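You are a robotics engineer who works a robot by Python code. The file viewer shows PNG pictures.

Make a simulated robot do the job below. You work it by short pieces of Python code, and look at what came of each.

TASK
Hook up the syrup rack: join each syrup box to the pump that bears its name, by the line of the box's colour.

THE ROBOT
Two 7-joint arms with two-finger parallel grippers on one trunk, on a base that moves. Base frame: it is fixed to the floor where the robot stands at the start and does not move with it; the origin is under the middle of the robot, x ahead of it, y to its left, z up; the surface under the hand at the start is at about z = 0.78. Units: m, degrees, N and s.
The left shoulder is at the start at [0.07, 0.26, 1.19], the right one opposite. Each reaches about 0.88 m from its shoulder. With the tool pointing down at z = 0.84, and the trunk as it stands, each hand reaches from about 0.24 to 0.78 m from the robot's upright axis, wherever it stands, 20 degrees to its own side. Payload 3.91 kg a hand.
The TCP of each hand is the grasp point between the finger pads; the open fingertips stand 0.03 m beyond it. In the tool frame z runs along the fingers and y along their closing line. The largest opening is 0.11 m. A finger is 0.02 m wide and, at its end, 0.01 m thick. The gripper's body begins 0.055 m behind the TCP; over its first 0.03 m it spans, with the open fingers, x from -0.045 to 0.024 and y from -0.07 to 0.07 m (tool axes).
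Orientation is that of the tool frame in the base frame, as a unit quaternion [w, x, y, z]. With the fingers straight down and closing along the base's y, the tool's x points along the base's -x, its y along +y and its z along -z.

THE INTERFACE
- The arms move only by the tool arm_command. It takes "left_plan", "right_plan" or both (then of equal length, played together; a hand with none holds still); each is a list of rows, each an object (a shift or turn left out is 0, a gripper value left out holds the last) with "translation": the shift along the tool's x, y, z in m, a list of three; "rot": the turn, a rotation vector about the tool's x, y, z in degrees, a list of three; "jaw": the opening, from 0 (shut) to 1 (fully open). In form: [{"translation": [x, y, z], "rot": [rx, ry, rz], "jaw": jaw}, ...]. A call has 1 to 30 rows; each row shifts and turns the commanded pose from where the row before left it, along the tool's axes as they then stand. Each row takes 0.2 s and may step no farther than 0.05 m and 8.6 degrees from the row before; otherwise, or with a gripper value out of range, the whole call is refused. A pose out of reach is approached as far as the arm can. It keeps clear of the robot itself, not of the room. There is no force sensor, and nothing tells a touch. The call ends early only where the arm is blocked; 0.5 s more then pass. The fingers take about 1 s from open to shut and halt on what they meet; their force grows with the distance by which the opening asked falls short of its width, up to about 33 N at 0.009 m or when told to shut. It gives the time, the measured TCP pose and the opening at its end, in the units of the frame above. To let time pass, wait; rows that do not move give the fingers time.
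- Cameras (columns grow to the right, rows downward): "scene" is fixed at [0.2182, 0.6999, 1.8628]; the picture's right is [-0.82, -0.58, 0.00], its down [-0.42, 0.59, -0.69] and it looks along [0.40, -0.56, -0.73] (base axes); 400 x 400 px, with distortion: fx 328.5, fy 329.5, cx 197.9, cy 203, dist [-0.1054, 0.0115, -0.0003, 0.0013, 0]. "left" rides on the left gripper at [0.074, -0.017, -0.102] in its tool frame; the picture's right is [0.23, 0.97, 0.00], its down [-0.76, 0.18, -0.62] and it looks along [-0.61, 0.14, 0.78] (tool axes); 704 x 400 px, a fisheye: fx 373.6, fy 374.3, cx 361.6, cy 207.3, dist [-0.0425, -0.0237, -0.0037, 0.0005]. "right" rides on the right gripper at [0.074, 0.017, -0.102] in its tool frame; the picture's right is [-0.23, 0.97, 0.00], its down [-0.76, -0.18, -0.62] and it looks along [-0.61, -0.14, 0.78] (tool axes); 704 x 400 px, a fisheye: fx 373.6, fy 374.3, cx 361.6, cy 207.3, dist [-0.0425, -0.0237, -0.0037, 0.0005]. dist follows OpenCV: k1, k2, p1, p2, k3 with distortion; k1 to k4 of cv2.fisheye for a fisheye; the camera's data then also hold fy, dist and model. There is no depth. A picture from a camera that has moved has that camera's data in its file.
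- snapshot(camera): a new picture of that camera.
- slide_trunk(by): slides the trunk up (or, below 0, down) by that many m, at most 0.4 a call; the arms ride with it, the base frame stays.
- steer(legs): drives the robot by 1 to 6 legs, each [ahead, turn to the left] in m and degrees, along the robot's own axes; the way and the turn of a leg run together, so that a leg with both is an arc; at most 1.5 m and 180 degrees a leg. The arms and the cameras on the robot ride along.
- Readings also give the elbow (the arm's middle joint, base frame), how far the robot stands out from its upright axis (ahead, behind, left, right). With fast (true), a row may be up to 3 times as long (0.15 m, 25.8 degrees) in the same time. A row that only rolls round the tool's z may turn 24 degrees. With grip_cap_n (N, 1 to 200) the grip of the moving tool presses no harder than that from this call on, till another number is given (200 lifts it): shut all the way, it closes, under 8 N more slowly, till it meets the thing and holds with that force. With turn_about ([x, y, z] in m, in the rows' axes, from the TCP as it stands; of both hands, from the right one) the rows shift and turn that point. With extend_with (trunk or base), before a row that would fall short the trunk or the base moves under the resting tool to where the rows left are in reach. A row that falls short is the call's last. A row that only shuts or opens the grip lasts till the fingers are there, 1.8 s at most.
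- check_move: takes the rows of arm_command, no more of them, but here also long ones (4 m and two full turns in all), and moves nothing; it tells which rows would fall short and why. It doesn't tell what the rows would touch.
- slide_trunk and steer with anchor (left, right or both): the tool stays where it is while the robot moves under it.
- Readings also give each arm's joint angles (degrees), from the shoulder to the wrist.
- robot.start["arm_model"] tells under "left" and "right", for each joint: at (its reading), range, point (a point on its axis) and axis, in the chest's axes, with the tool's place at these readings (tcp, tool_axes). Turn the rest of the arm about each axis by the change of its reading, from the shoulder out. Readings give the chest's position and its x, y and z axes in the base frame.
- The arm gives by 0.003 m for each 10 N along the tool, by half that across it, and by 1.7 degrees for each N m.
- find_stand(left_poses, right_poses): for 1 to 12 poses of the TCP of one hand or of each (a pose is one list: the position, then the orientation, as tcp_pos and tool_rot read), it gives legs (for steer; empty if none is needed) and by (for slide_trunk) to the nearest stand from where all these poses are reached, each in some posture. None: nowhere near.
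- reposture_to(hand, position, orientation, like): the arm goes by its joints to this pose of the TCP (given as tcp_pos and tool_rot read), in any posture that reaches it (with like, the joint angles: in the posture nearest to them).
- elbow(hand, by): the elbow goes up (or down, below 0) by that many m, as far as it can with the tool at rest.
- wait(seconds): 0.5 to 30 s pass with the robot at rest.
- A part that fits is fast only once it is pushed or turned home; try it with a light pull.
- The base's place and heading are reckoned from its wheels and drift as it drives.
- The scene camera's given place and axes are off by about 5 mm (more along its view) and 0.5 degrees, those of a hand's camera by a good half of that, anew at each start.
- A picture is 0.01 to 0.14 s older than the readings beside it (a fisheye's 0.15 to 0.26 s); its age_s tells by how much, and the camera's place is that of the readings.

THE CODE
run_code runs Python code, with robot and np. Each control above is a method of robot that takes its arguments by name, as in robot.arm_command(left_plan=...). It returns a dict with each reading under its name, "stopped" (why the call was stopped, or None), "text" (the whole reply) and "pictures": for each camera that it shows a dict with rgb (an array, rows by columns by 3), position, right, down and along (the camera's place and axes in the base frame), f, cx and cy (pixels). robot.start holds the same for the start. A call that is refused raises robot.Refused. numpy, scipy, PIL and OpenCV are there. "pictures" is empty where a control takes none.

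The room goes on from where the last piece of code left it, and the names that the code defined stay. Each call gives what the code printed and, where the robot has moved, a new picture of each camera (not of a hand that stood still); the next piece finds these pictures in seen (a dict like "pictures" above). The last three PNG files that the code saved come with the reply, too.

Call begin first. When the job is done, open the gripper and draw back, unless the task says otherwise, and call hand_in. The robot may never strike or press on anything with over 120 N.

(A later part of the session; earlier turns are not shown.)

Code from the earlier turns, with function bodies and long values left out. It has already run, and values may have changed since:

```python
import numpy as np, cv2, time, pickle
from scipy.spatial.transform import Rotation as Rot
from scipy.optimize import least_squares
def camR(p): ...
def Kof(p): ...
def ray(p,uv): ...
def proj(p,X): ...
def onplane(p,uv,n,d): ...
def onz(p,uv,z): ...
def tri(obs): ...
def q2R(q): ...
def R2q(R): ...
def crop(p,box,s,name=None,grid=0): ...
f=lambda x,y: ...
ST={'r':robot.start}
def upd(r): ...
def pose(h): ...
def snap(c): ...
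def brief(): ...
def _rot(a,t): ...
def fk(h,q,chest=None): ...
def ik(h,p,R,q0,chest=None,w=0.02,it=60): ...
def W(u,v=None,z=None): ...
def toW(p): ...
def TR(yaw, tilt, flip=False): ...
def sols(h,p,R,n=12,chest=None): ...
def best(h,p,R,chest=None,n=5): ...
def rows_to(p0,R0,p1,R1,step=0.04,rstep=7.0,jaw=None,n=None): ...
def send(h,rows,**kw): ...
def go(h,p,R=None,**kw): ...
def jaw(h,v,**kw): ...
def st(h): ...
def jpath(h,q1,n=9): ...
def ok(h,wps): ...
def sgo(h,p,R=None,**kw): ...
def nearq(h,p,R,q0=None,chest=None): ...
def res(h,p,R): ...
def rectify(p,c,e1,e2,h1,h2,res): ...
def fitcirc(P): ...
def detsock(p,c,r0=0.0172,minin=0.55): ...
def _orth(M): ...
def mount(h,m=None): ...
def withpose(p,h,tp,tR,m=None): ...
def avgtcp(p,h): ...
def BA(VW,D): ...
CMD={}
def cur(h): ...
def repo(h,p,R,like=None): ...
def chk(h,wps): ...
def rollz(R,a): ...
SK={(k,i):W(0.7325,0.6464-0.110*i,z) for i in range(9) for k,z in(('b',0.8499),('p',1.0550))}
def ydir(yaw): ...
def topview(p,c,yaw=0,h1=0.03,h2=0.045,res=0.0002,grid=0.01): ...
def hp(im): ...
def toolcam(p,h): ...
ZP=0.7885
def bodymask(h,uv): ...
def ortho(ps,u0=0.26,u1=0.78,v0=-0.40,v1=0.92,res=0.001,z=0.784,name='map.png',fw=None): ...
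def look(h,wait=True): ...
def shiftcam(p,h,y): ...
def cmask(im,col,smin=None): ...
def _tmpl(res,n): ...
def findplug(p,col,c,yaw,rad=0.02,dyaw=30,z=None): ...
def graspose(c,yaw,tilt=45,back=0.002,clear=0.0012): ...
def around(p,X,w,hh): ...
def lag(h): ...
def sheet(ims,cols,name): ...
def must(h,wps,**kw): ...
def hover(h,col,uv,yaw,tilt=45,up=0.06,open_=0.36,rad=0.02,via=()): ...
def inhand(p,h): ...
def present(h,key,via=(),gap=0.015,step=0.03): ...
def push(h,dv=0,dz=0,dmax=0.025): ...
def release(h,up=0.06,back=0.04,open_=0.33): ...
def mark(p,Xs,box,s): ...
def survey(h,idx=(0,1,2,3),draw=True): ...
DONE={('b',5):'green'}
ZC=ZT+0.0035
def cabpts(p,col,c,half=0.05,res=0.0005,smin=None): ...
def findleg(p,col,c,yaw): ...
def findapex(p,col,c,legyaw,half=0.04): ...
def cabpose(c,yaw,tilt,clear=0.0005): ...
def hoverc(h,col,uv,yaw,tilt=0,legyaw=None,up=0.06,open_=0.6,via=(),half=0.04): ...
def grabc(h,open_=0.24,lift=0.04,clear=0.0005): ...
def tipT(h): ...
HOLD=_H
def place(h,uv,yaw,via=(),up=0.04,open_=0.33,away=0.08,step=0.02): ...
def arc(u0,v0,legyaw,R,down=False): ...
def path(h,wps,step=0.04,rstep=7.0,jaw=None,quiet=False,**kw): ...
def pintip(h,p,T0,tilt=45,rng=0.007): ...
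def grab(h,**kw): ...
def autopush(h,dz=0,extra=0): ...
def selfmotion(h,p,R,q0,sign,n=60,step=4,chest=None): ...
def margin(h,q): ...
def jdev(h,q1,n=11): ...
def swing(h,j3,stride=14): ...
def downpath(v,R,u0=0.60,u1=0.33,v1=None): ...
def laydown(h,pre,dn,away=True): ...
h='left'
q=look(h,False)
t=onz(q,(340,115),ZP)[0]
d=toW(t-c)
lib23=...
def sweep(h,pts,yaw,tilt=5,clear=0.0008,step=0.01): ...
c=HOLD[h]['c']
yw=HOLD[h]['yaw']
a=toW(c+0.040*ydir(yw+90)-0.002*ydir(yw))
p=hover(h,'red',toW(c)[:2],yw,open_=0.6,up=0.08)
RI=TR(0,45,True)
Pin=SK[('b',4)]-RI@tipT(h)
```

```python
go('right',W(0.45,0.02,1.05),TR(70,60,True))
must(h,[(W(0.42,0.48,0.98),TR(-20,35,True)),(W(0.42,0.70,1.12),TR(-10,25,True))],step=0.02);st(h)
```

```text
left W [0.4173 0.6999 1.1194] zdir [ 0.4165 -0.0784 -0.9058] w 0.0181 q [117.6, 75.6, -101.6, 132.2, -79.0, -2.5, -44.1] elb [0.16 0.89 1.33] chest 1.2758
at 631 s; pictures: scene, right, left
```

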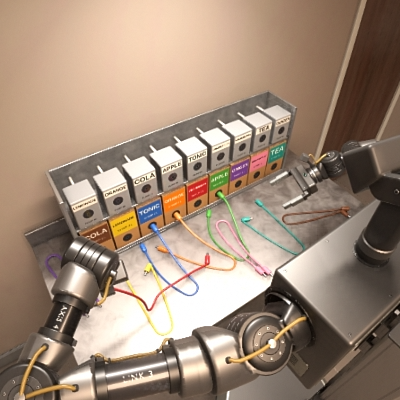

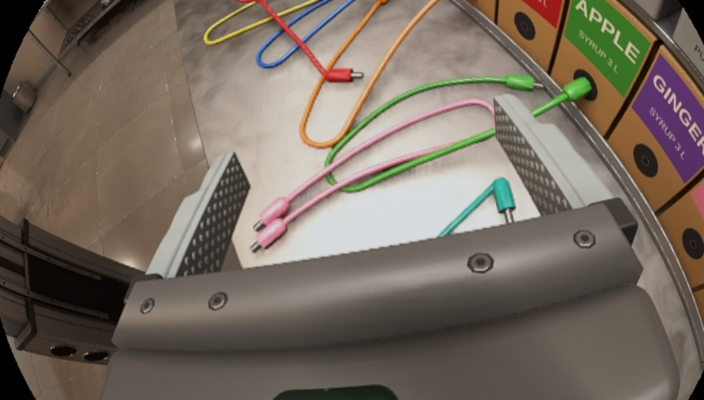

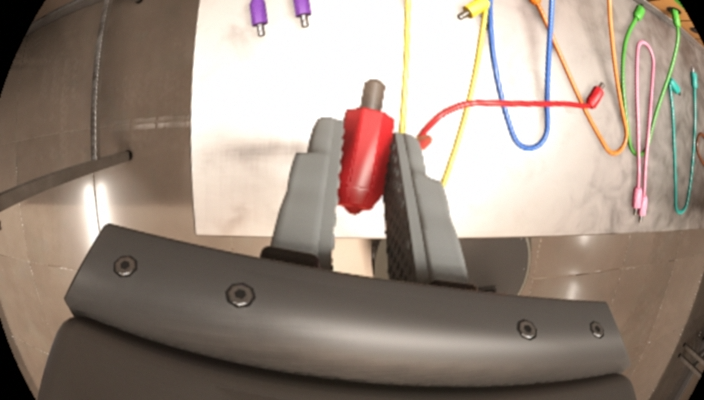

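```python
go('right',W(0.48,-0.08,1.05),TR(60,55,True))
present(h,('b',4),via=[(W(0.40,0.50,1.08),TR(-15,25,True)),(W(0.42,0.30,1.0),TR(-15,30,True)),(W(0.55,0.23,0.93),TR(-5,42,True))],step=0.02);st(h)
```

```text
CHK left hand would fall short: row 4, 5 (row 4: joint 3, 4 at its end (1 is at the shoulder); short by 0.022 m and 1.0 degrees; another posture of the arm reaches the last pose; with extend_with the robot looks for a place from which
Traceback (most recent call last):
  File "code79", line 3, in <module>
    present(h,('b',4),via=[(W(0.40,0.50,1.08),TR(-15,25,True)),(W(0.42,0.30,1.0),TR(-15,30,True)),(W(0.55,0.23,0.93),TR(-5,42,True))],step=0.02);st(h)
    ~~~~~~~^^^^^^^^^^^^^^^^^^^^^^^^^^^^^^^^^^^^^^^^^^^^^^^^^^^^^^^^^^^^^^^^^^^^^^^^^^^^^^^^^^^^^^^^^^^^^^^^^^^^^^^^^^^^^^^^^^^^^^^^^^^^^^^^^^^^^
RuntimeError: out of reach
at 633 s; pictures: scene, right
```

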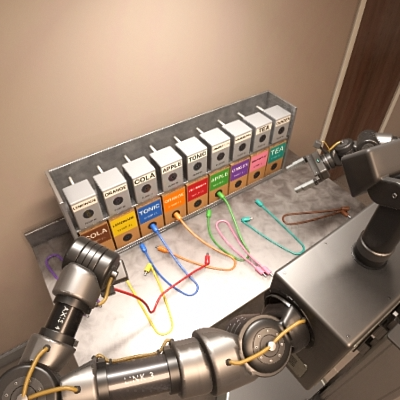

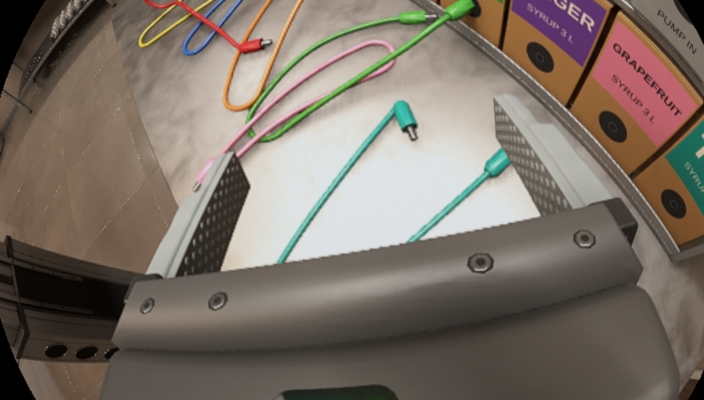

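```python
must(h,[(W(0.42,0.50,1.08),TR(-15,25,True)),(W(0.43,0.32,1.0),TR(-15,30,True))],step=0.02);st(h)
print(ok(h,[(W(0.55,0.23,0.93),TR(-5,42,True)),(Pin-W(0.04,0,0),RI),(Pin+W(0.027,0,0),RI)]))
for dz in(0,-0.05,-0.1,-0.15):
    b=sols(h,Pin+W(0.025,0,0),RI,8,np.array(ST['r']['chest position'])+[0,0,dz]);print(dz,[(x[0].round(),round(x[1])) for x in b[:2]])
```

```text
left W [0.4313 0.3189 0.9995] zdir [ 0.4808 -0.1281 -0.8674] w 0.0181 q [105.1, 0.9, -115.6, 127.5, -70.0, -31.1, 19.3] elb [0.42 0.52 1.36] chest 1.2697
True
0 [(array([ 58., -14., -71.,  37., -13., -53., -99.]), 9)]
-0.05 [(array([ 67., -12., -78.,  43., -34., -54., -75.]), 11)]
-0.1 [(array([ 66., -10., -65.,  51., -35., -64., -84.]), 13)]
-0.15 [(array([  62.,  -11.,  -51.,   58.,  -28.,  -75., -102.]), 12), (array([ 82., -12., -83.,  48., -57., -47., -50.]), 11)]
at 639 s; pictures: scene, left
```

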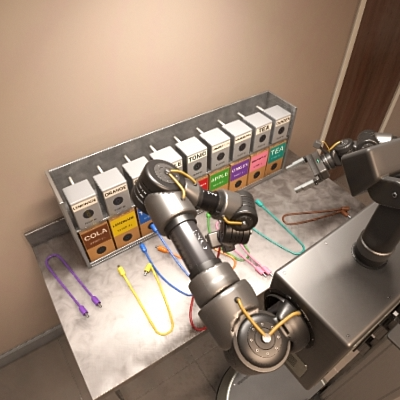

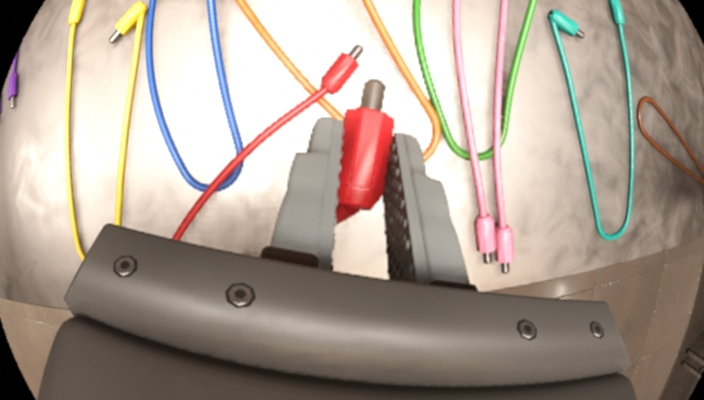

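```python
def trunk(by):
    upd(robot.slide_trunk(by=by,anchor='both'));CMD.clear()
trunk(-0.05)
present(h,('b',4),via=[(W(0.55,0.23,0.93),TR(-5,42,True))],step=0.02);st(h)
```

```text
w 0.0181 lag [-0.   0.   0.2] socket seen [-0.   0.5  1.1] tip-socket [-15.5  -0.3   0.2]
left W [0.6662 0.2062 0.8702] zdir [ 0.7082 -0.0056 -0.706 ] w 0.0181 q [83.6, -15.9, -117.2, 54.2, -50.3, -33.4, -21.2] elb [0.41 0.41 1.17] chest 1.2233
at 644 s; pictures: scene, left, pre.png
```

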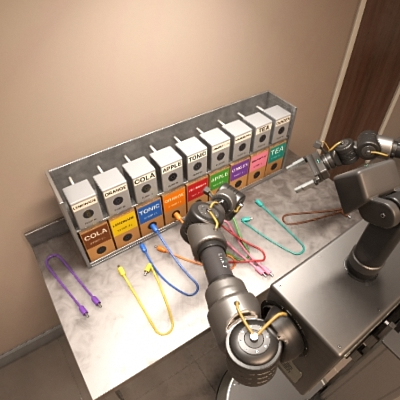

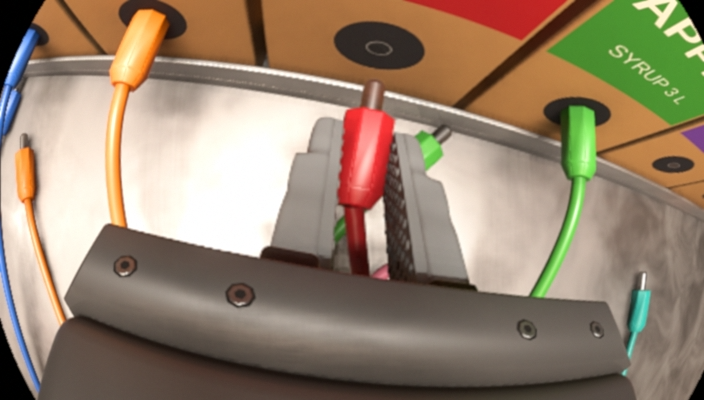

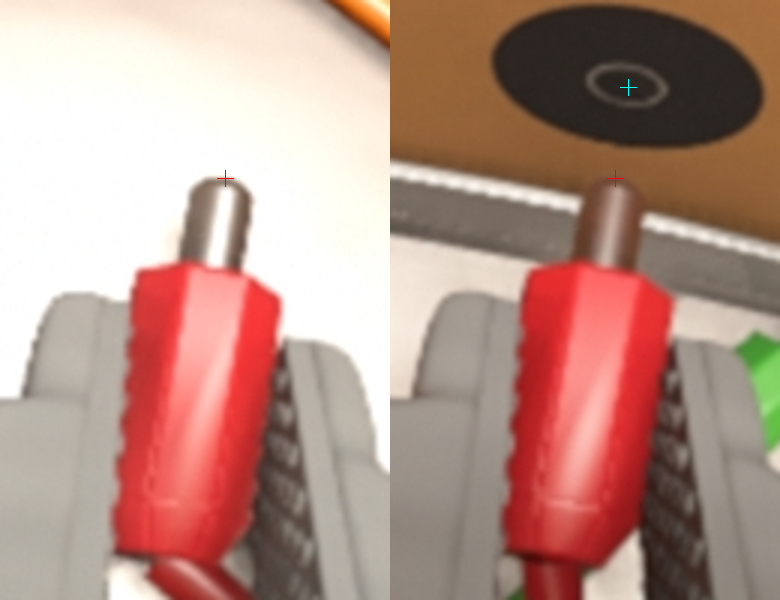

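```python
autopush(h)
```

```text
dv 0.8
at 10 mm lag [-1.2  0.5 -1.1]
pushed lag [-6.   0.3 -0.4] depth 19.0 | pulled lag [ 2.1  0.4 -0.7] depth 18.9 w 0.0181
at 651 s; pictures: scene, left, push.png
```

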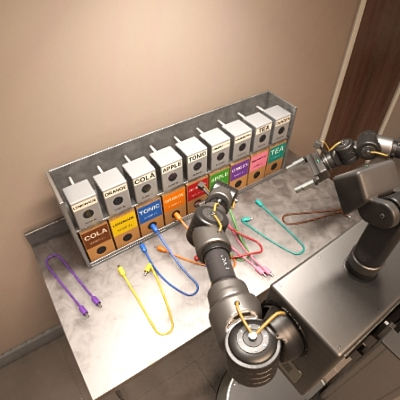

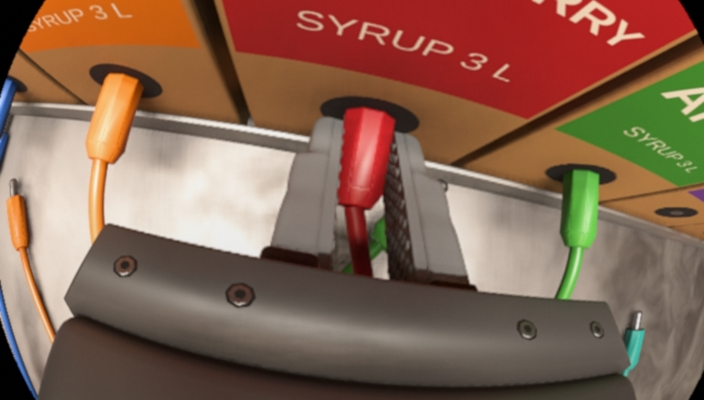

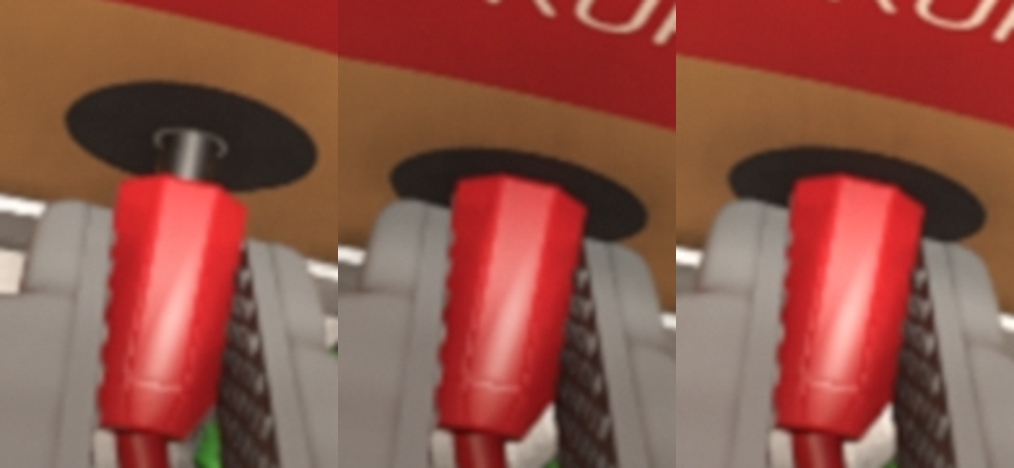

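```python
release(h);go(h,W(0.58,0.30,1.0),TR(0,40,True));trunk(0.05)
survey('left',(3,2,1,0),False);survey('right',(1,0,3,2))
```

```text
at 671 s; pictures: scene, right, left, map.png
```

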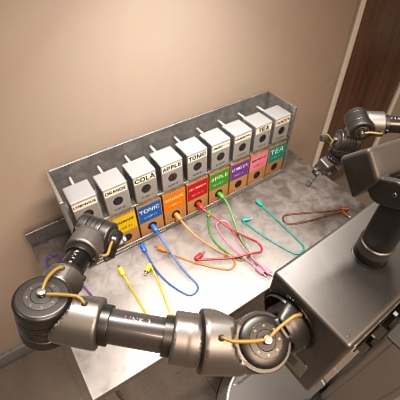

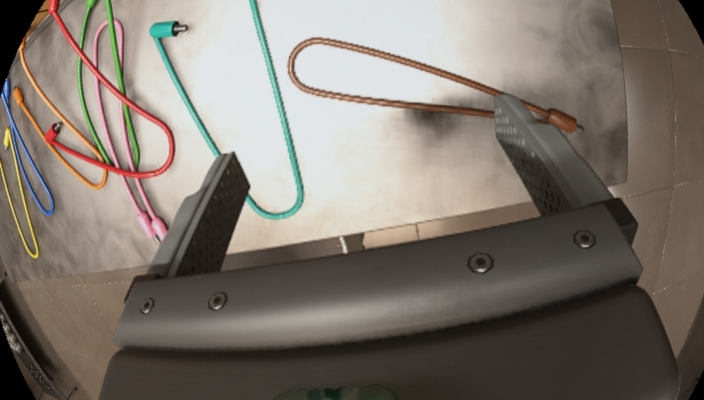

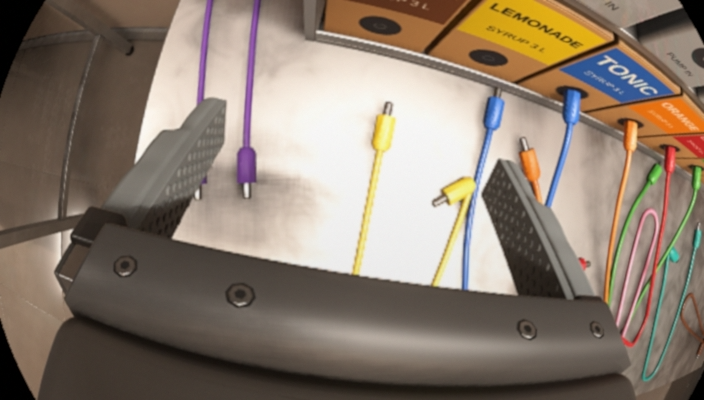

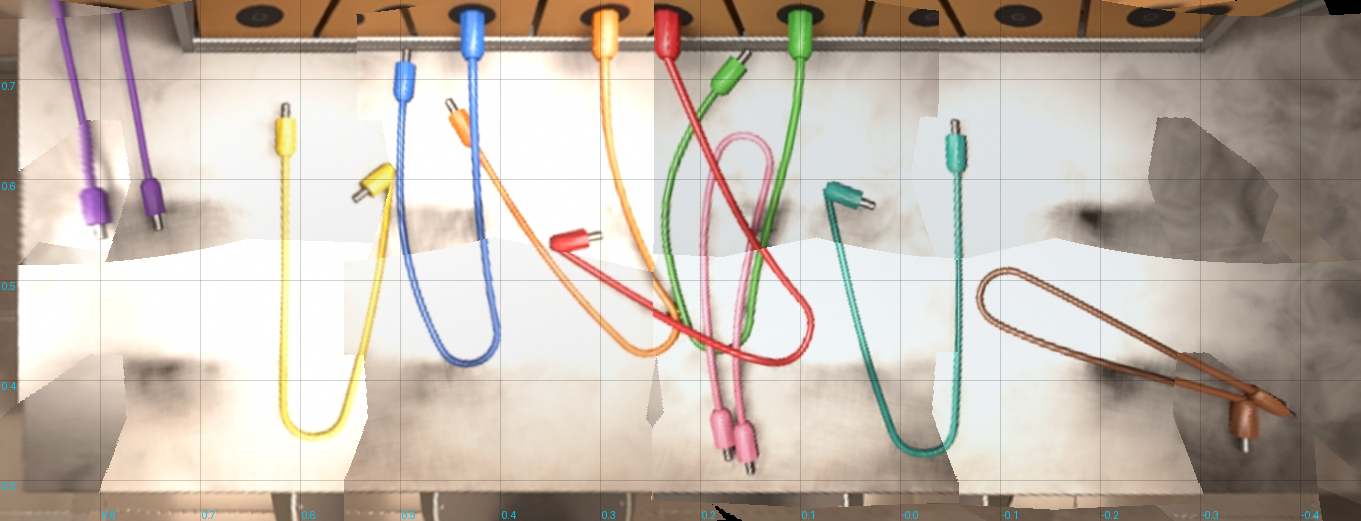

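```python
def reachmap(h,u,v,tilt=45,yaws=range(-180,180,30),q0=None):
    out=[]
    for yw in yaws:
        P,R=graspose(W(u,v,ZP),yw,tilt);bestm=None
        for q0 in([85,20,-110,100,-45,-30,-50],[85,20,-110,100,-45,-30,60],[85,20,-110,100,10,10,-120],[45,30,-50,110,-20,-70,-60]):
            q,e,m,Pj=ik(h,P,R,q0,it=40)
            if e<2e-3 and (bestm is None or m>bestm[0]): bestm=(m,q)
        out.append('%d:%s'%(yw,'-' if bestm is None else '%d(j3 %d)'%(bestm[0],bestm[1][2])))
    print(h,u,v,' '.join(out))
for a in[('left',0.37,0.36),('left',0.37,0.5),('left',0.37,0.7),('left',0.57,0.77),('right',0.37,0.2),('right',0.37,0.0),('right',0.36,-0.345)]: reachmap(*a)
```

```text
left 0.37 0.36 -180:6(j3 -127) -150:6(j3 -134) -120:22(j3 -112) -90:36(j3 -98) -60:26(j3 -82) -30:22(j3 -109) 0:15(j3 -98) 30:- 60:- 90:- 120:- 150:-
left 0.37 0.5 -180:6(j3 -127) -150:9(j3 -105) -120:8(j3 -119) -90:28(j3 -105) -60:27(j3 -74) -30:19(j3 -98) 0:18(j3 -119) 30:6(j3 -79) 60:- 90:1(j3 -143) 120:1(j3 -139) 150:3(j3 -137)
left 0.37 0.7 -180:2(j3 -140) -150:7(j3 -135) -120:9(j3 -103) -90:12(j3 -117) -60:36(j3 -99) -30:34(j3 -96) 0:24(j3 -95) 30:13(j3 -65) 60:13(j3 -43) 90:1(j3 -143) 120:1(j3 -138) 150:1(j3 -136)
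left 0.57 0.77 -180:- -150:- -120:- -90:- -60:39(j3 -107) -30:54(j3 -92) 0:58(j3 -54) 30:54(j3 -87) 60:35(j3 -47) 90:18(j3 -36) 120:18(j3 -35) 150:-
right 0.37 0.2 -180:6(j3 -123) -150:- -120:- -90:- -60:- -30:- 0:13(j3 -96) 30:21(j3 -106) 60:24(j3 -82) 90:35(j3 -88) 120:23(j3 -110) 150:7(j3 -132)
right 0.37 0.0 -180:6(j3 -127) -150:3(j3 -135) -120:2(j3 -138) -90:1(j3 -143) -60:- -30:10(j3 -74) 0:10(j3 -69) 30:20(j3 -96) 60:29(j3 -69) 90:24(j3 -105) 120:3(j3 -121) 150:9(j3 -107)
right 0.36 -0.345 -180:- -150:- -120:2(j3 -4) -90:19(j3 -2) -60:36(j3 -96) -30:38(j3 -95) 0:48(j3 -96) 30:56(j3 -53) 60:38(j3 -108) 90:21(j3 -123) 120:- 150:-
at 671 s; pictures: none, as the robot has not moved
```

```python
lib24 = r'''
COR=[np.eye(3),np.zeros(3)]
def _cor(r):
    Rc,tc=COR;o=dict(r)
    for h in('left','right'):
        if h+'_tcp_pos' in r:
            o[h+'_tcp_pos']=list(Rc@np.array(r[h+'_tcp_pos'])+tc);o[h+'_tool_rot']=R2q(Rc@q2R(r[h+'_tool_rot']));o[h+'_elbow']=list(Rc@np.array(r[h+'_elbow'])+tc)
    if 'chest position' in r: o['chest position']=list(Rc@np.array(r['chest position'])+tc);o['chest axes']=np.array(r['chest axes'])@Rc.T
    return o
def upd(r):
    ST['raw']=r;ST['r']=_cor(r)
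    if r.get('stopped'): print('STOPPED:',r['stopped'])
    return r
def snap(c):
    r=robot.snapshot(camera=c); p=dict(r['pictures'][c])
    if 'left_tcp_pos' in r: upd(r)
    if c!='scene':
        Rc,tc=COR;p['position']=Rc@p['position']+tc
        for k in('right','down','along'): p[k]=Rc@p[k]
        p['tcp']=pose(c)
    return p
def repo(h,p,R,like=None):
    kw={} if like is None else {'like':[float(x) for x in like]}
    CMD.pop(h,None);Rc,tc=COR
    r=upd(robot.reposture_to(hand=h,position=[float(x) for x in Rc.T@(p-tc)],orientation=R2q(Rc.T@R),**kw))
    if np.linalg.norm(pose(h)[0]-p)<0.004: CMD[h]=(np.array(p),R)
    else: print('REPO OFF',toW(pose(h)[0]-p))
    return r
def turn(a):
    upd(robot.steer(legs=[[0,float(a)]]));CMD.clear();print('base',ST['r']['robot x, y, heading'])
def reloc(views,apply=True):
    c0=W(0.7325,0.2064,0);x=np.zeros(3)
    def T(x): Rz=Rot.from_euler('z',x[2]).as_matrix();return Rz,c0-Rz@c0+np.r_[x[:2],0]
    def mv(p,x): Rz,t=T(x);q=withpose(p,p['hand'],Rz@p['tcp'][0]+t,Rz@p['tcp'][1]);return q
    for it in range(2):
        obs=[]
        for p in views:
            q=mv(p,x)
            for k,c in SK.items():
                if k in DONE or np.linalg.norm(c-q['position'])>0.42: continue
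                d=detsock(q,c,minin=0.7)
                if d and d['e']<0.0006: obs.append((p,c,d['uv']))
        f=lambda x:np.concatenate([(proj(mv(p,x),c)[0]-uv) for p,c,uv in obs])
        s=least_squares(f,x,loss='soft_l1',x_scale=1e-3);x=s.x
    print('reloc n',len(obs),'shift mm',(toW(np.r_[x[:2],0])*1000).round(1),'yaw',round(np.degrees(x[2]),2),'rms',np.sqrt(np.mean(s.fun**2)).round(2))
    if apply:
        Rz,t=T(x);COR[:]=[Rz@COR[0],Rz@COR[1]+t];upd(ST['raw']);CMD.clear()
def relocviews():
    V=[]
    for h,lst in(('left',[(0.62,0.56,1.12,0,58),(0.62,0.44,1.14,-10,60)]),('right',[(0.62,-0.10,1.12,0,58),(0.62,0.02,1.14,10,60)])):
        for u,v,z,yw,tl in lst:
            if sgo(h,W(u,v,z),TR(yw,tl,True)): V.append(look(h))
    return V
'''
open('lib24.py','w').write(lib24); exec(lib24)
upd(robot.wait(seconds=0.5));V=relocviews();reloc(V,False);print(ST['r']['robot x, y, heading'],DONE)
```

```text
OFF left [-0.0012 -0.0046  0.0015] 0.2 deg | 
reloc n 21 shift mm [-0.  -0.5  0. ] yaw 0.09 rms 0.82
[0.089, 0.2539, -21.0] {('b', 5): 'green', ('b', 2): 'blue', ('b', 3): 'orange', ('b', 4): 'red'}
at 680 s; pictures: scene, right, left
```

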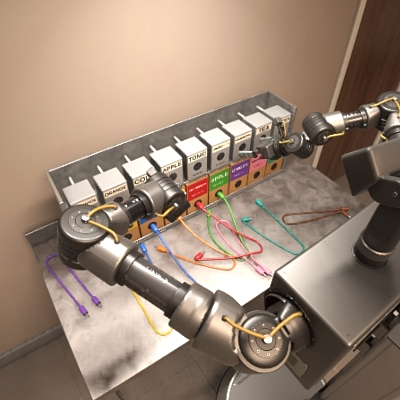

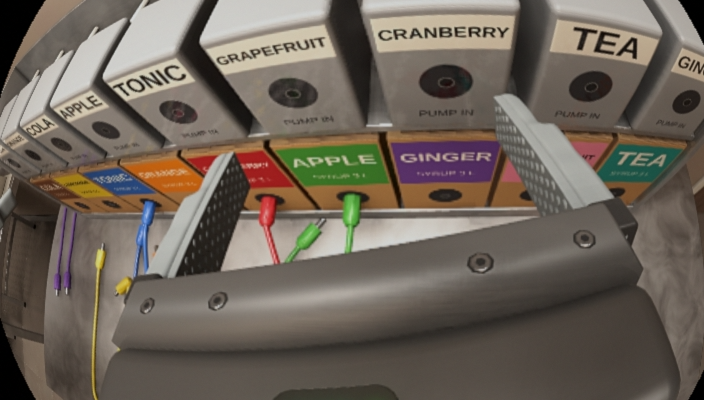

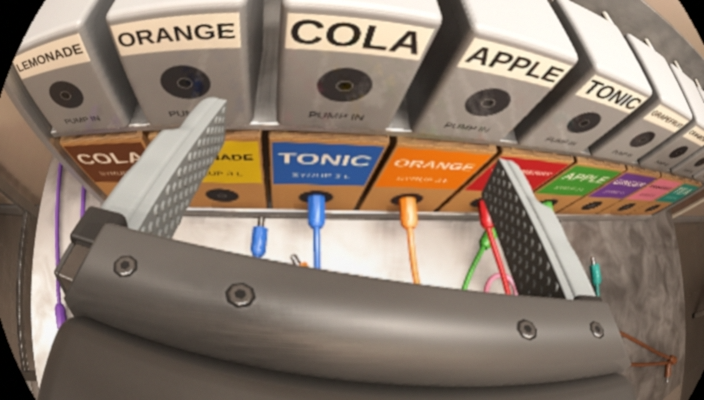

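```python
must('right',[(W(0.48,-0.05,1.08),TR(0,20,True))]);must('left',[(W(0.47,0.45,1.02),TR(0,10,True))])
turn(-45);st('left');st('right')
h='left'
hoverc(h,'brown',(0.485,-0.085),-22,0,legyaw=-112,via=[(W(0.48,-0.05,0.97),TR(-30,5,True))],open_=0.45,half=0.03);st(h)
```

```text
base [0.0884, 0.2616, -67.5]
left W [0.4482 0.039  1.0187] zdir [ 0.1245 -0.1295 -0.9837] w 0.1099 q [106.1, 24.2, -111.7, 118.0, -70.1, -4.3, 0.7] elb [0.56 0.25 1.36] chest 1.27
right W [ 0.0915 -0.3068  1.0798] zdir [ 0.2347 -0.253  -0.9386] w 0.1101 q [121.2, 49.9, -120.9, 128.3, -68.4, -8.0, -13.9] elb [-0.18 -0.32  1.39] chest 1.27
cable [ 0.4792 -0.0983  0.783 ] -22
left W [ 0.518  -0.1001  0.8705] zdir [ 0.    -0.002 -1.   ] w 0.0492 q [85.2, 0.3, -119.9, 47.0, -63.8, 16.2, -14.5] elb [0.47 0.12 1.22] chest 1.27
at 690 s; pictures: scene, right, left, hov.png
```

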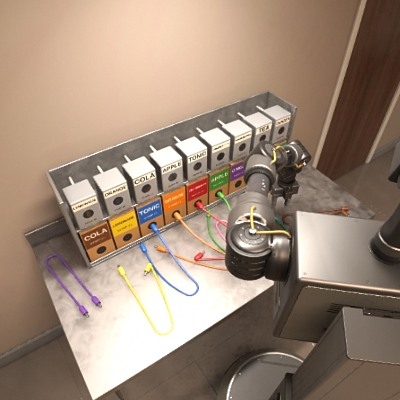

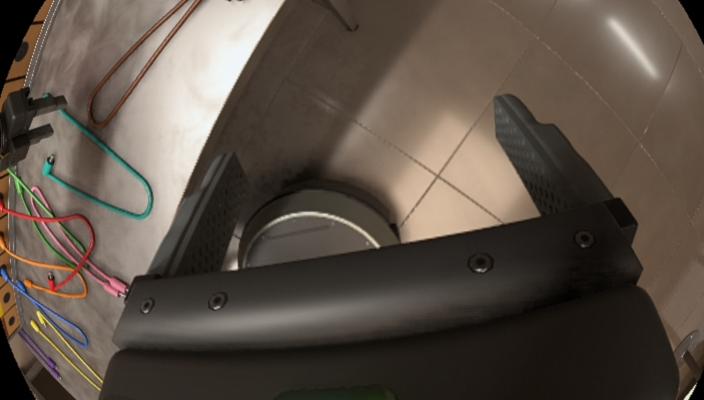

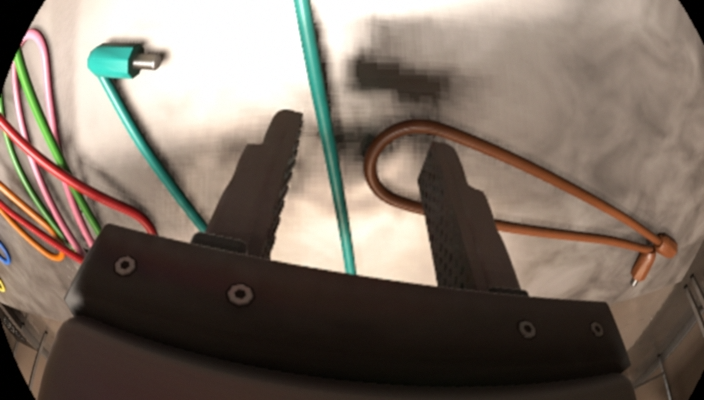

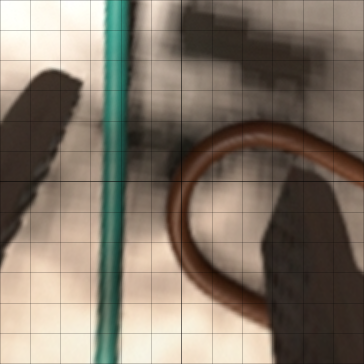

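```python
H=HOLD[h];H['c']=W(0.472,-0.0990,ZC);H['yaw']=-6
grabc(h,open_=0.15,lift=0.02);st(h)
```

```text
OFF left [0.     0.0012 0.0067] 0.2 deg | 
lag [0.  1.2 6.7] w 0.0059 0.0058
left W [ 0.472  -0.096   0.8285] zdir [-0.0003  0.002  -1.    ] w 0.0058 q [79.6, -0.1, -113.5, 50.7, -65.3, 6.3, 3.9] elb [0.46 0.12 1.19] chest 1.2699
at 696 s; pictures: scene, left, grab.png
```

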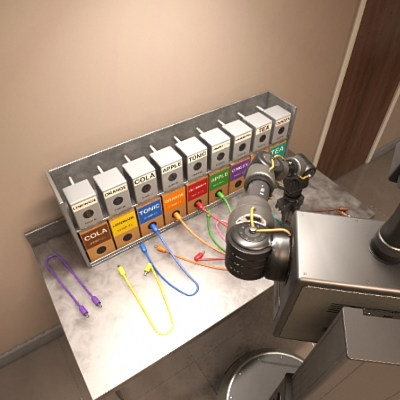

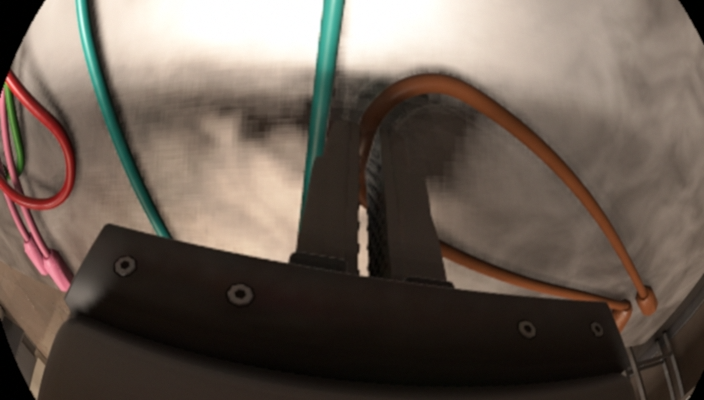

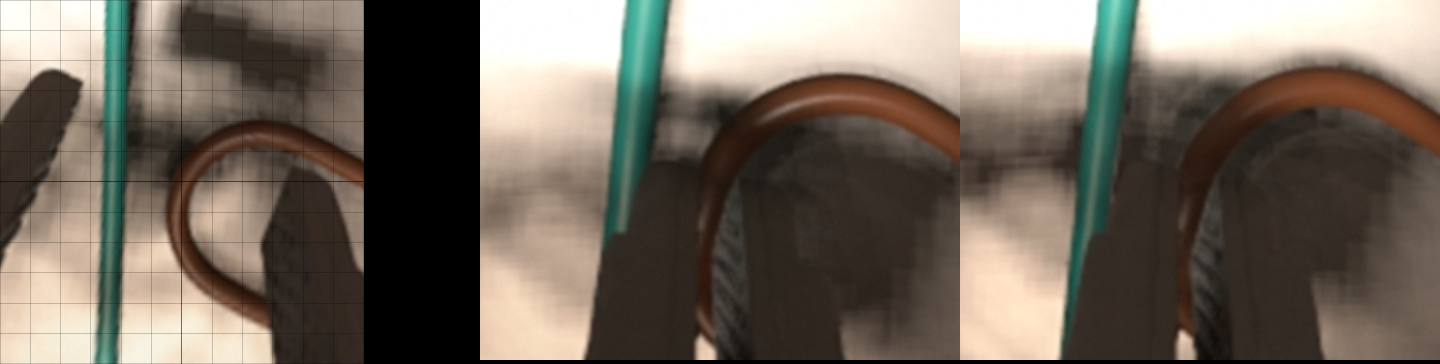

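```python
P=H['P']+W(0,-0.03,0);R=H['R']
must(h,[(P+[0,0,0.012],R)],step=0.012);must(h,[(P+[0,0,0.004],R)],step=0.008);jaw(h,0.2);must(h,[(P,R)],step=0.004);print(lag(h));jaw(h,0)
must(h,[(P+[0,0,0.02],R)],step=0.012);st(h)
```

```text
[-1.1  0.5  0.9]
left W [ 0.4722 -0.1293  0.8293] zdir [-0.0037 -0.0025 -1.    ] w 0.0061 q [78.3, -9.0, -118.3, 32.5, -65.0, 15.2, -2.8] elb [0.41 0.09 1.18] chest 1.2685
at 701 s; pictures: scene, left
```

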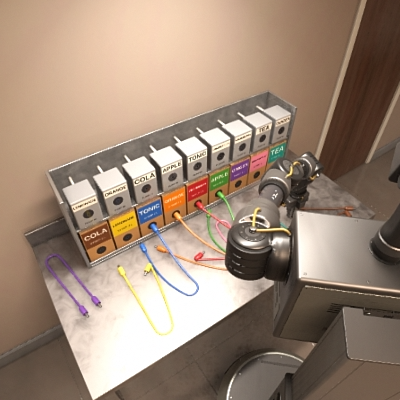

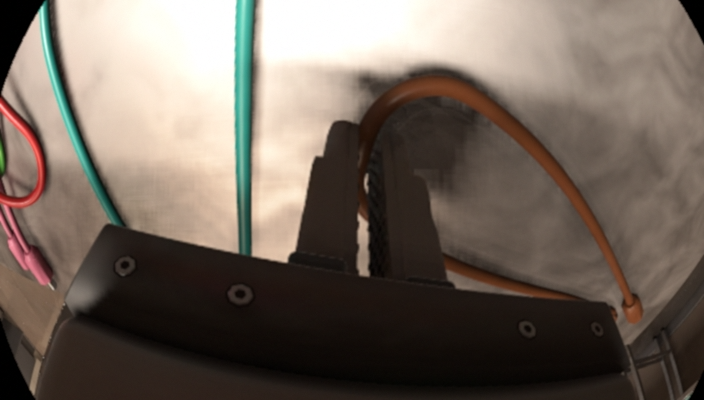

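```python
must(h,[(W(0.455,-0.125,0.95),TR(-15,0,True)),(W(0.43,-0.12,1.09),TR(-20,0,True)),(W(0.42,-0.11,1.17),TR(-20,0,True))],step=0.012)
must(h,[(W(0.40,-0.04,1.25),TR(-20,0,True))],step=0.012);st(h)
turn(45);st(h);st('right')
```

```text
left W [ 0.4013 -0.0381  1.2518] zdir [-0.0039 -0.0041 -1.    ] w 0.0061 q [136.2, 6.2, -117.8, 90.2, -68.0, 45.8, 17.2] elb [0.42 0.22 1.53] chest 1.268
base [0.0843, 0.2616, -21.2]
left W [0.4961 0.359  1.251 ] zdir [ 0.0008 -0.0018 -1.    ] w 0.0061 q [136.1, 6.2, -117.8, 90.2, -68.0, 45.7, 17.1] elb [0.32 0.55 1.53] chest 1.2688
right W [ 0.4782 -0.0515  1.0784] zdir [ 0.3456 -0.0038 -0.9384] w 0.1101 q [121.2, 49.9, -120.8, 128.3, -68.5, -8.0, -13.9] elb [ 0.3  -0.26  1.39] chest 1.2688
at 714 s; pictures: scene, right, left
```

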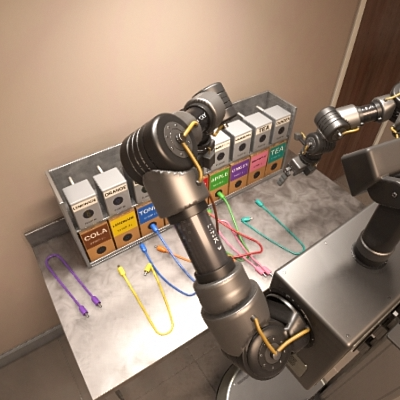

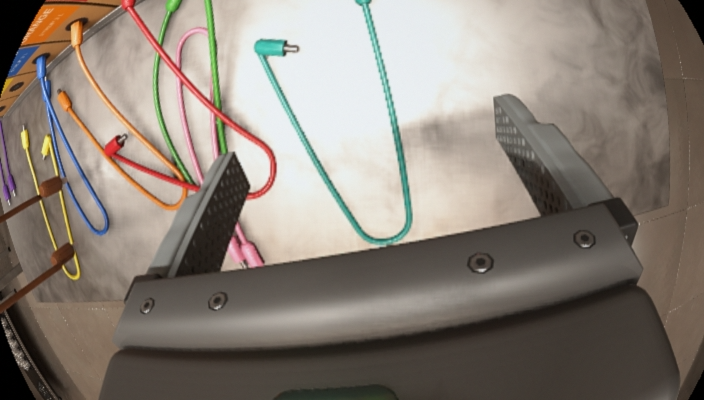

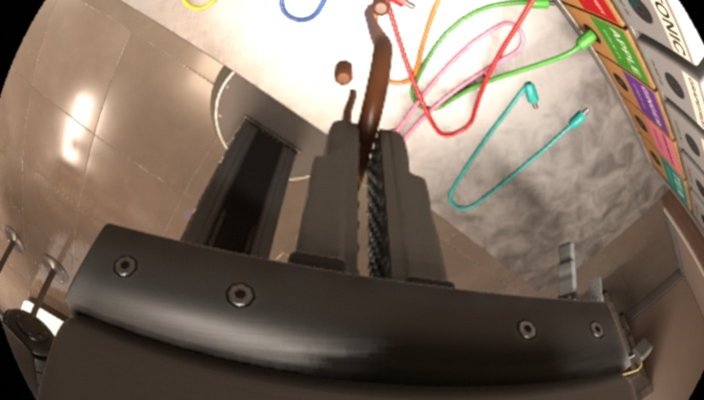

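```python
V=[]
for u,v,z,yw,tl in[(0.62,-0.10,1.12,0,58),(0.62,0.0,1.14,10,60)]:
    if sgo('right',W(u,v,z),TR(yw,tl,True)): V.append(look('right'))
reloc(V);V=[look('right')];reloc(V,False)
go('right',W(0.52,-0.08,1.08),TR(0,35,True))
R1=TR(88,0,True)
pre=[(W(0.55,0.66,1.22),TR(70,0,True)),(W(0.64,0.685,1.185),R1)]
dn=[(W(0.56,0.69,1.10),R1),(W(0.47,0.695,1.05),R1),(W(0.39,0.70,0.98),R1),(W(0.32,0.71,0.89),R1),(W(0.29,0.715,0.83),R1),(W(0.29,0.715,0.8115),R1)]
print(ok(h,pre+dn))
```

```text
reloc n 10 shift mm [-0.2  3.4  0. ] yaw 0.26 rms 0.44
reloc n 5 shift mm [ 0.3 -0.2  0. ] yaw -0.01 rms 0.3
CHK left hand would fall short: row 10 (row 10: joint 3, 5 at its end (1 is at the shoulder); short by 0.007 m and 1.0 degrees; another posture of the arm reaches the last pose; with extend_with the robot looks for a place from which 
False
at 730 s; pictures: scene, right
```

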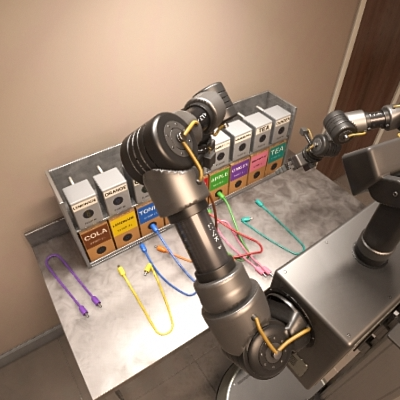

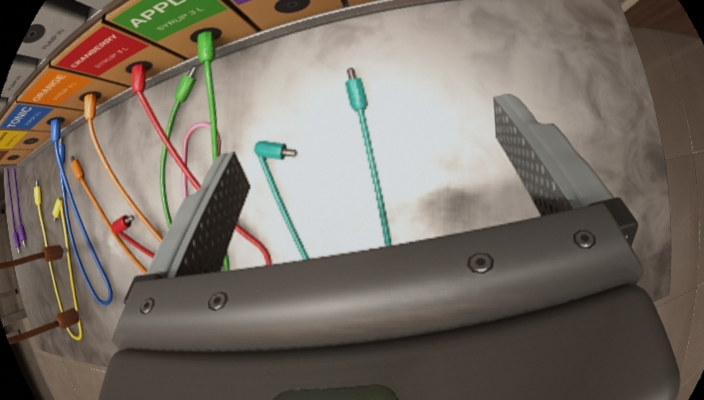

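```python
lib25 = r'''
def lean(R,a): return Rot.from_rotvec(W(0,-1,0)*np.radians(a)).as_matrix()@R   # +: fingertips toward the rack
def down2(v0,v1,R,u0=0.64,u1=0.29,l0=15,l1=-12):
    pts=[(0.23,1.10),(0.49,1.05),(0.71,0.98),(0.91,0.89),(1,0.83),(1,0.812)]
    return [(W(u0+(u1-u0)*a,v0+(v1-v0)*a,z),lean(R,l0+(l1-l0)*a)) for a,z in pts]
def laydown2(h,pre,dn,wait=4):
    if not ok(h,pre+dn): raise RuntimeError('reach')
    path(h,pre[:-1],step=0.02,rstep=4);path(h,pre[-1:],step=0.008);upd(robot.wait(seconds=wait))
    if not ok(h,dn): raise RuntimeError('reach')
    path(h,dn,step=0.018);jaw(h,0.22);p,R=cur(h);go(h,p+W(0.01,0,0.07),R,step=0.02)
'''
open('lib25.py','w').write(lib25); exec(lib25)
pre=[(W(0.55,0.66,1.22),lean(TR(70,0,True),8)),(W(0.65,0.685,1.185),lean(R1,15))]
laydown2(h,pre,down2(0.685,0.715,R1,0.65,0.295));st(h)
go(h,W(0.44,0.68,1.0),TR(20,10,True),jaw=1.0);survey('left',(1,0,3,2),False);survey('right',(1,0,3,2))
```

```text
left W [0.3059 0.7145 0.882 ] zdir [-0.208  -0.0027 -0.9781] w 0.0242 q [88.5, 65.2, -119.9, 117.2, -69.9, -5.2, 46.7] elb [0.22 0.87 1.26] chest 1.2749
OFF right [0.0026 0.0014 0.0032] 0.4 deg |
at 774 s; pictures: scene, right, left, map.png
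```

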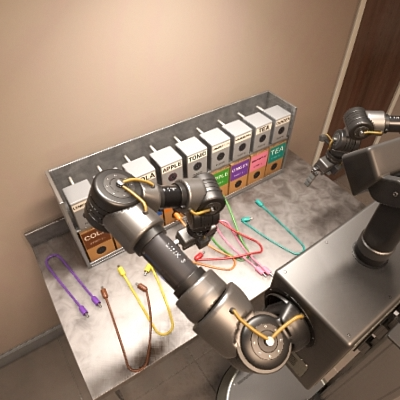

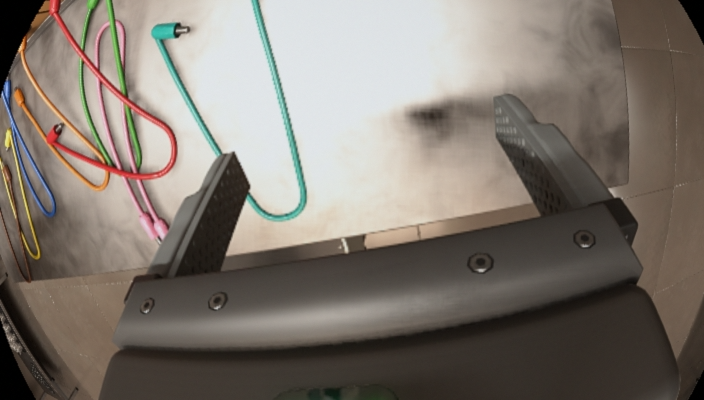

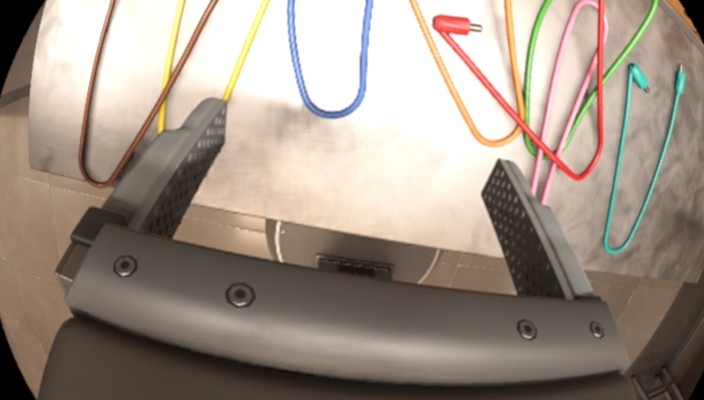

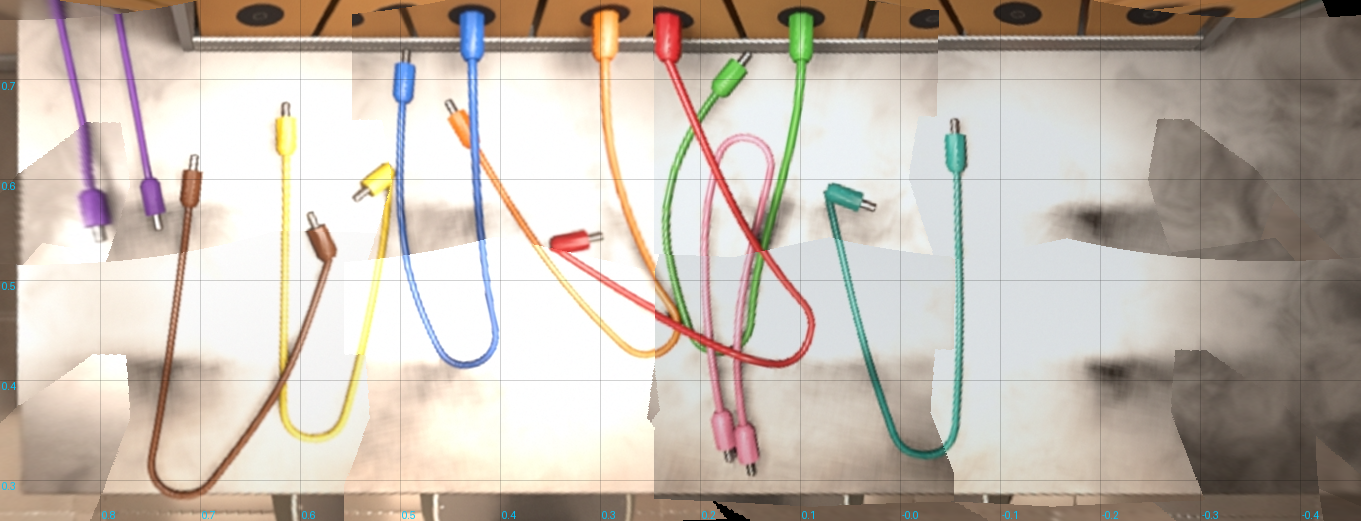

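```python
hover('left','brown',(0.54,0.58),24,via=[(W(0.50,0.55,0.97),TR(10,35,True))],open_=0.45)
hover('right','teal',(0.626,-0.055),1,via=[(W(0.55,-0.08,0.97),TR(0,35,True))],open_=0.45)
sheet([HOLD[k]['im'][0] for k in('left','right')],2,'hov.png')
```

```text
plug [0.5384 0.5809 0.7885] 21.8 0.68
plug [ 0.626  -0.056   0.7885] 2.6 0.85
at 779 s; pictures: scene, right, left, hov.png
```

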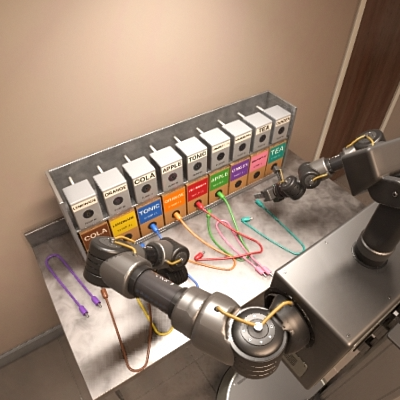

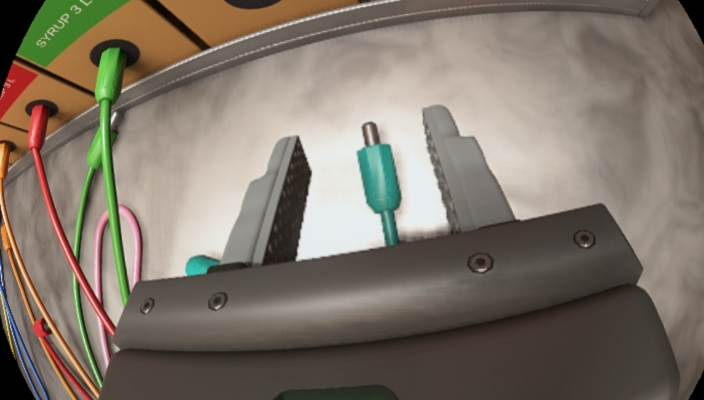

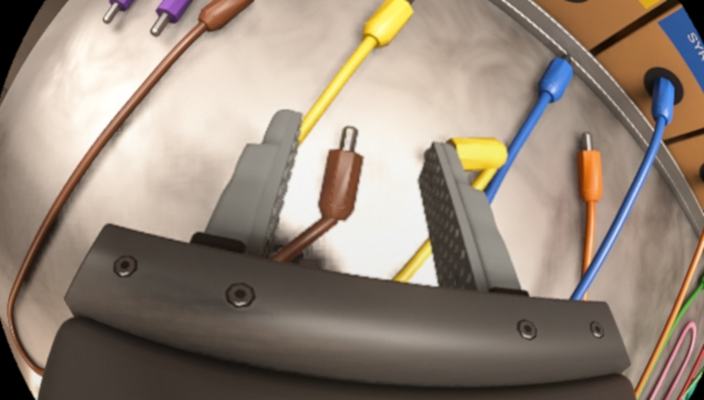

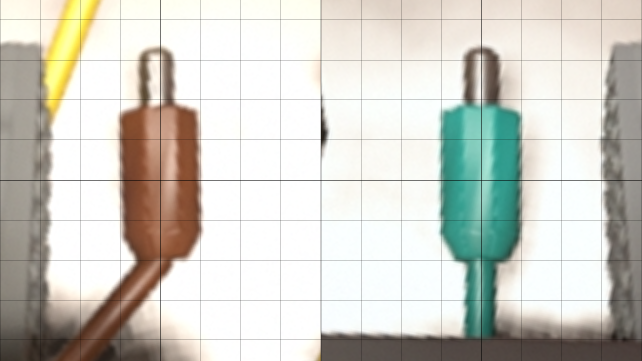

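```python
h='left';jaw(h,0.27);grab(h,lift=0.05);present(h,('b',0),via=[(W(0.56,0.65,0.88),TR(5,45,True))],step=0.02)
```

```text
grip w 0.0184 lag [-0.7  1.2  0.4] centre in tool [-0.0012  0.0013  0.027 ] dyaw 2.0 score 0.64
lifted w 0.0184
tip [0.0213 0.0001 0.0494] shift [-0.2  0.3 -0.2]
w 0.0184 lag [-0.1 -0.1 -1.3] socket seen [ 0.  -0.4 -1.2] tip-socket [-15.2  -0.   -1.9]
at 790 s; pictures: scene, left, grab.png, pre.png
```

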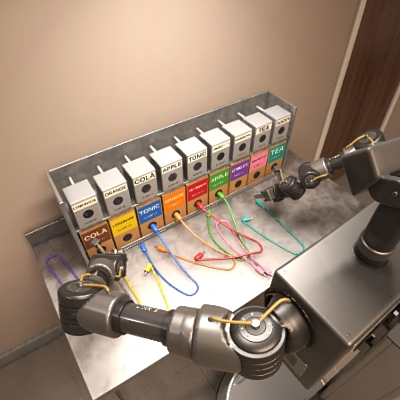

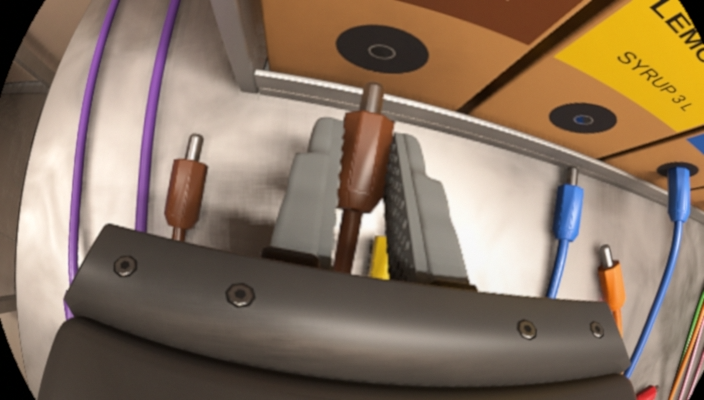

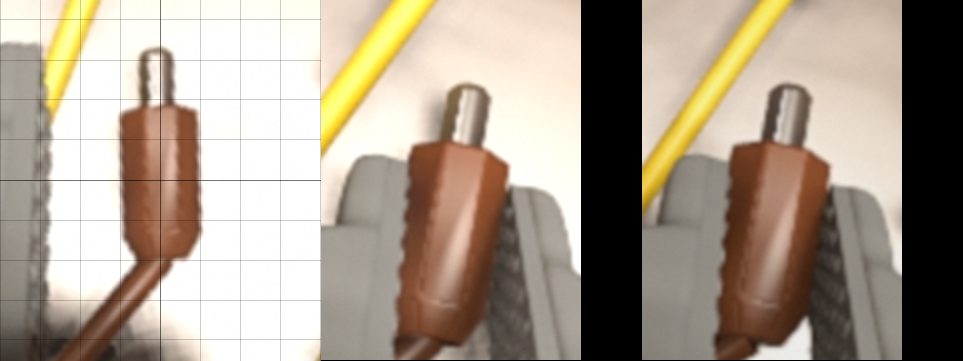

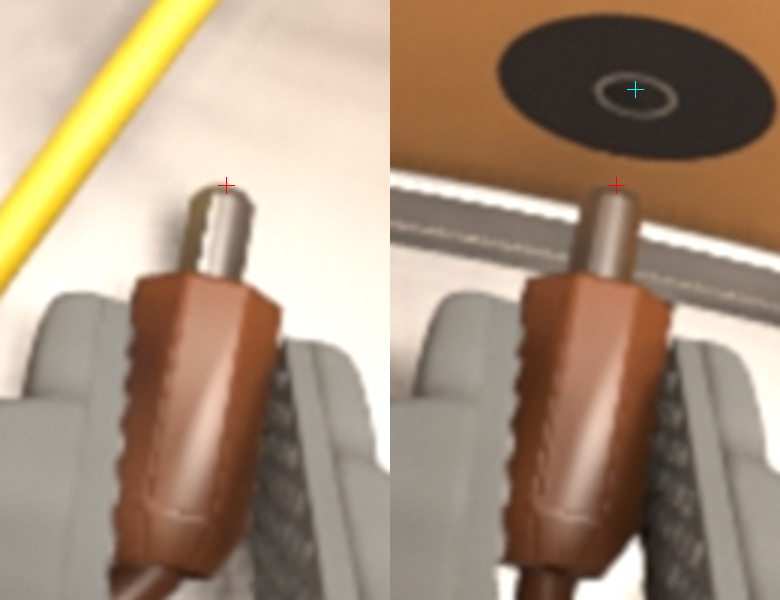

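```python
autopush('left',extra=-0.0003)
h='right';jaw(h,0.33);grab(h,lift=0.05)
present(h,('b',8),via=[(W(0.58,-0.2,0.89),TR(0,45,True)),(W(0.58,-0.30,0.89),TR(0,45,True))],step=0.02)
```

```text
dv -0.8
at 10 mm lag [-1.1  1.3 -0.8]
pushed lag [-7.   2.5 -0.6] depth 18.0 | pulled lag [ 1.   2.5 -1.1] depth 17.8 w 0.0184
grip w 0.018 lag [-0.8 -0.3 -0.4] centre in tool [ 0.0003 -0.001   0.0277] dyaw -1.6 score 0.78
lifted w 0.018
tip [0.0228 0.0001 0.0502] shift [-0.2 -0.6 -0.2]
w 0.018 lag [-0.8  0.5 -0.4] socket seen [-0.   0.4  0.4] tip-socket [-15.9   0.3  -0.2]
at 809 s; pictures: scene, right, left, push.png, grab.png, pre.png
```

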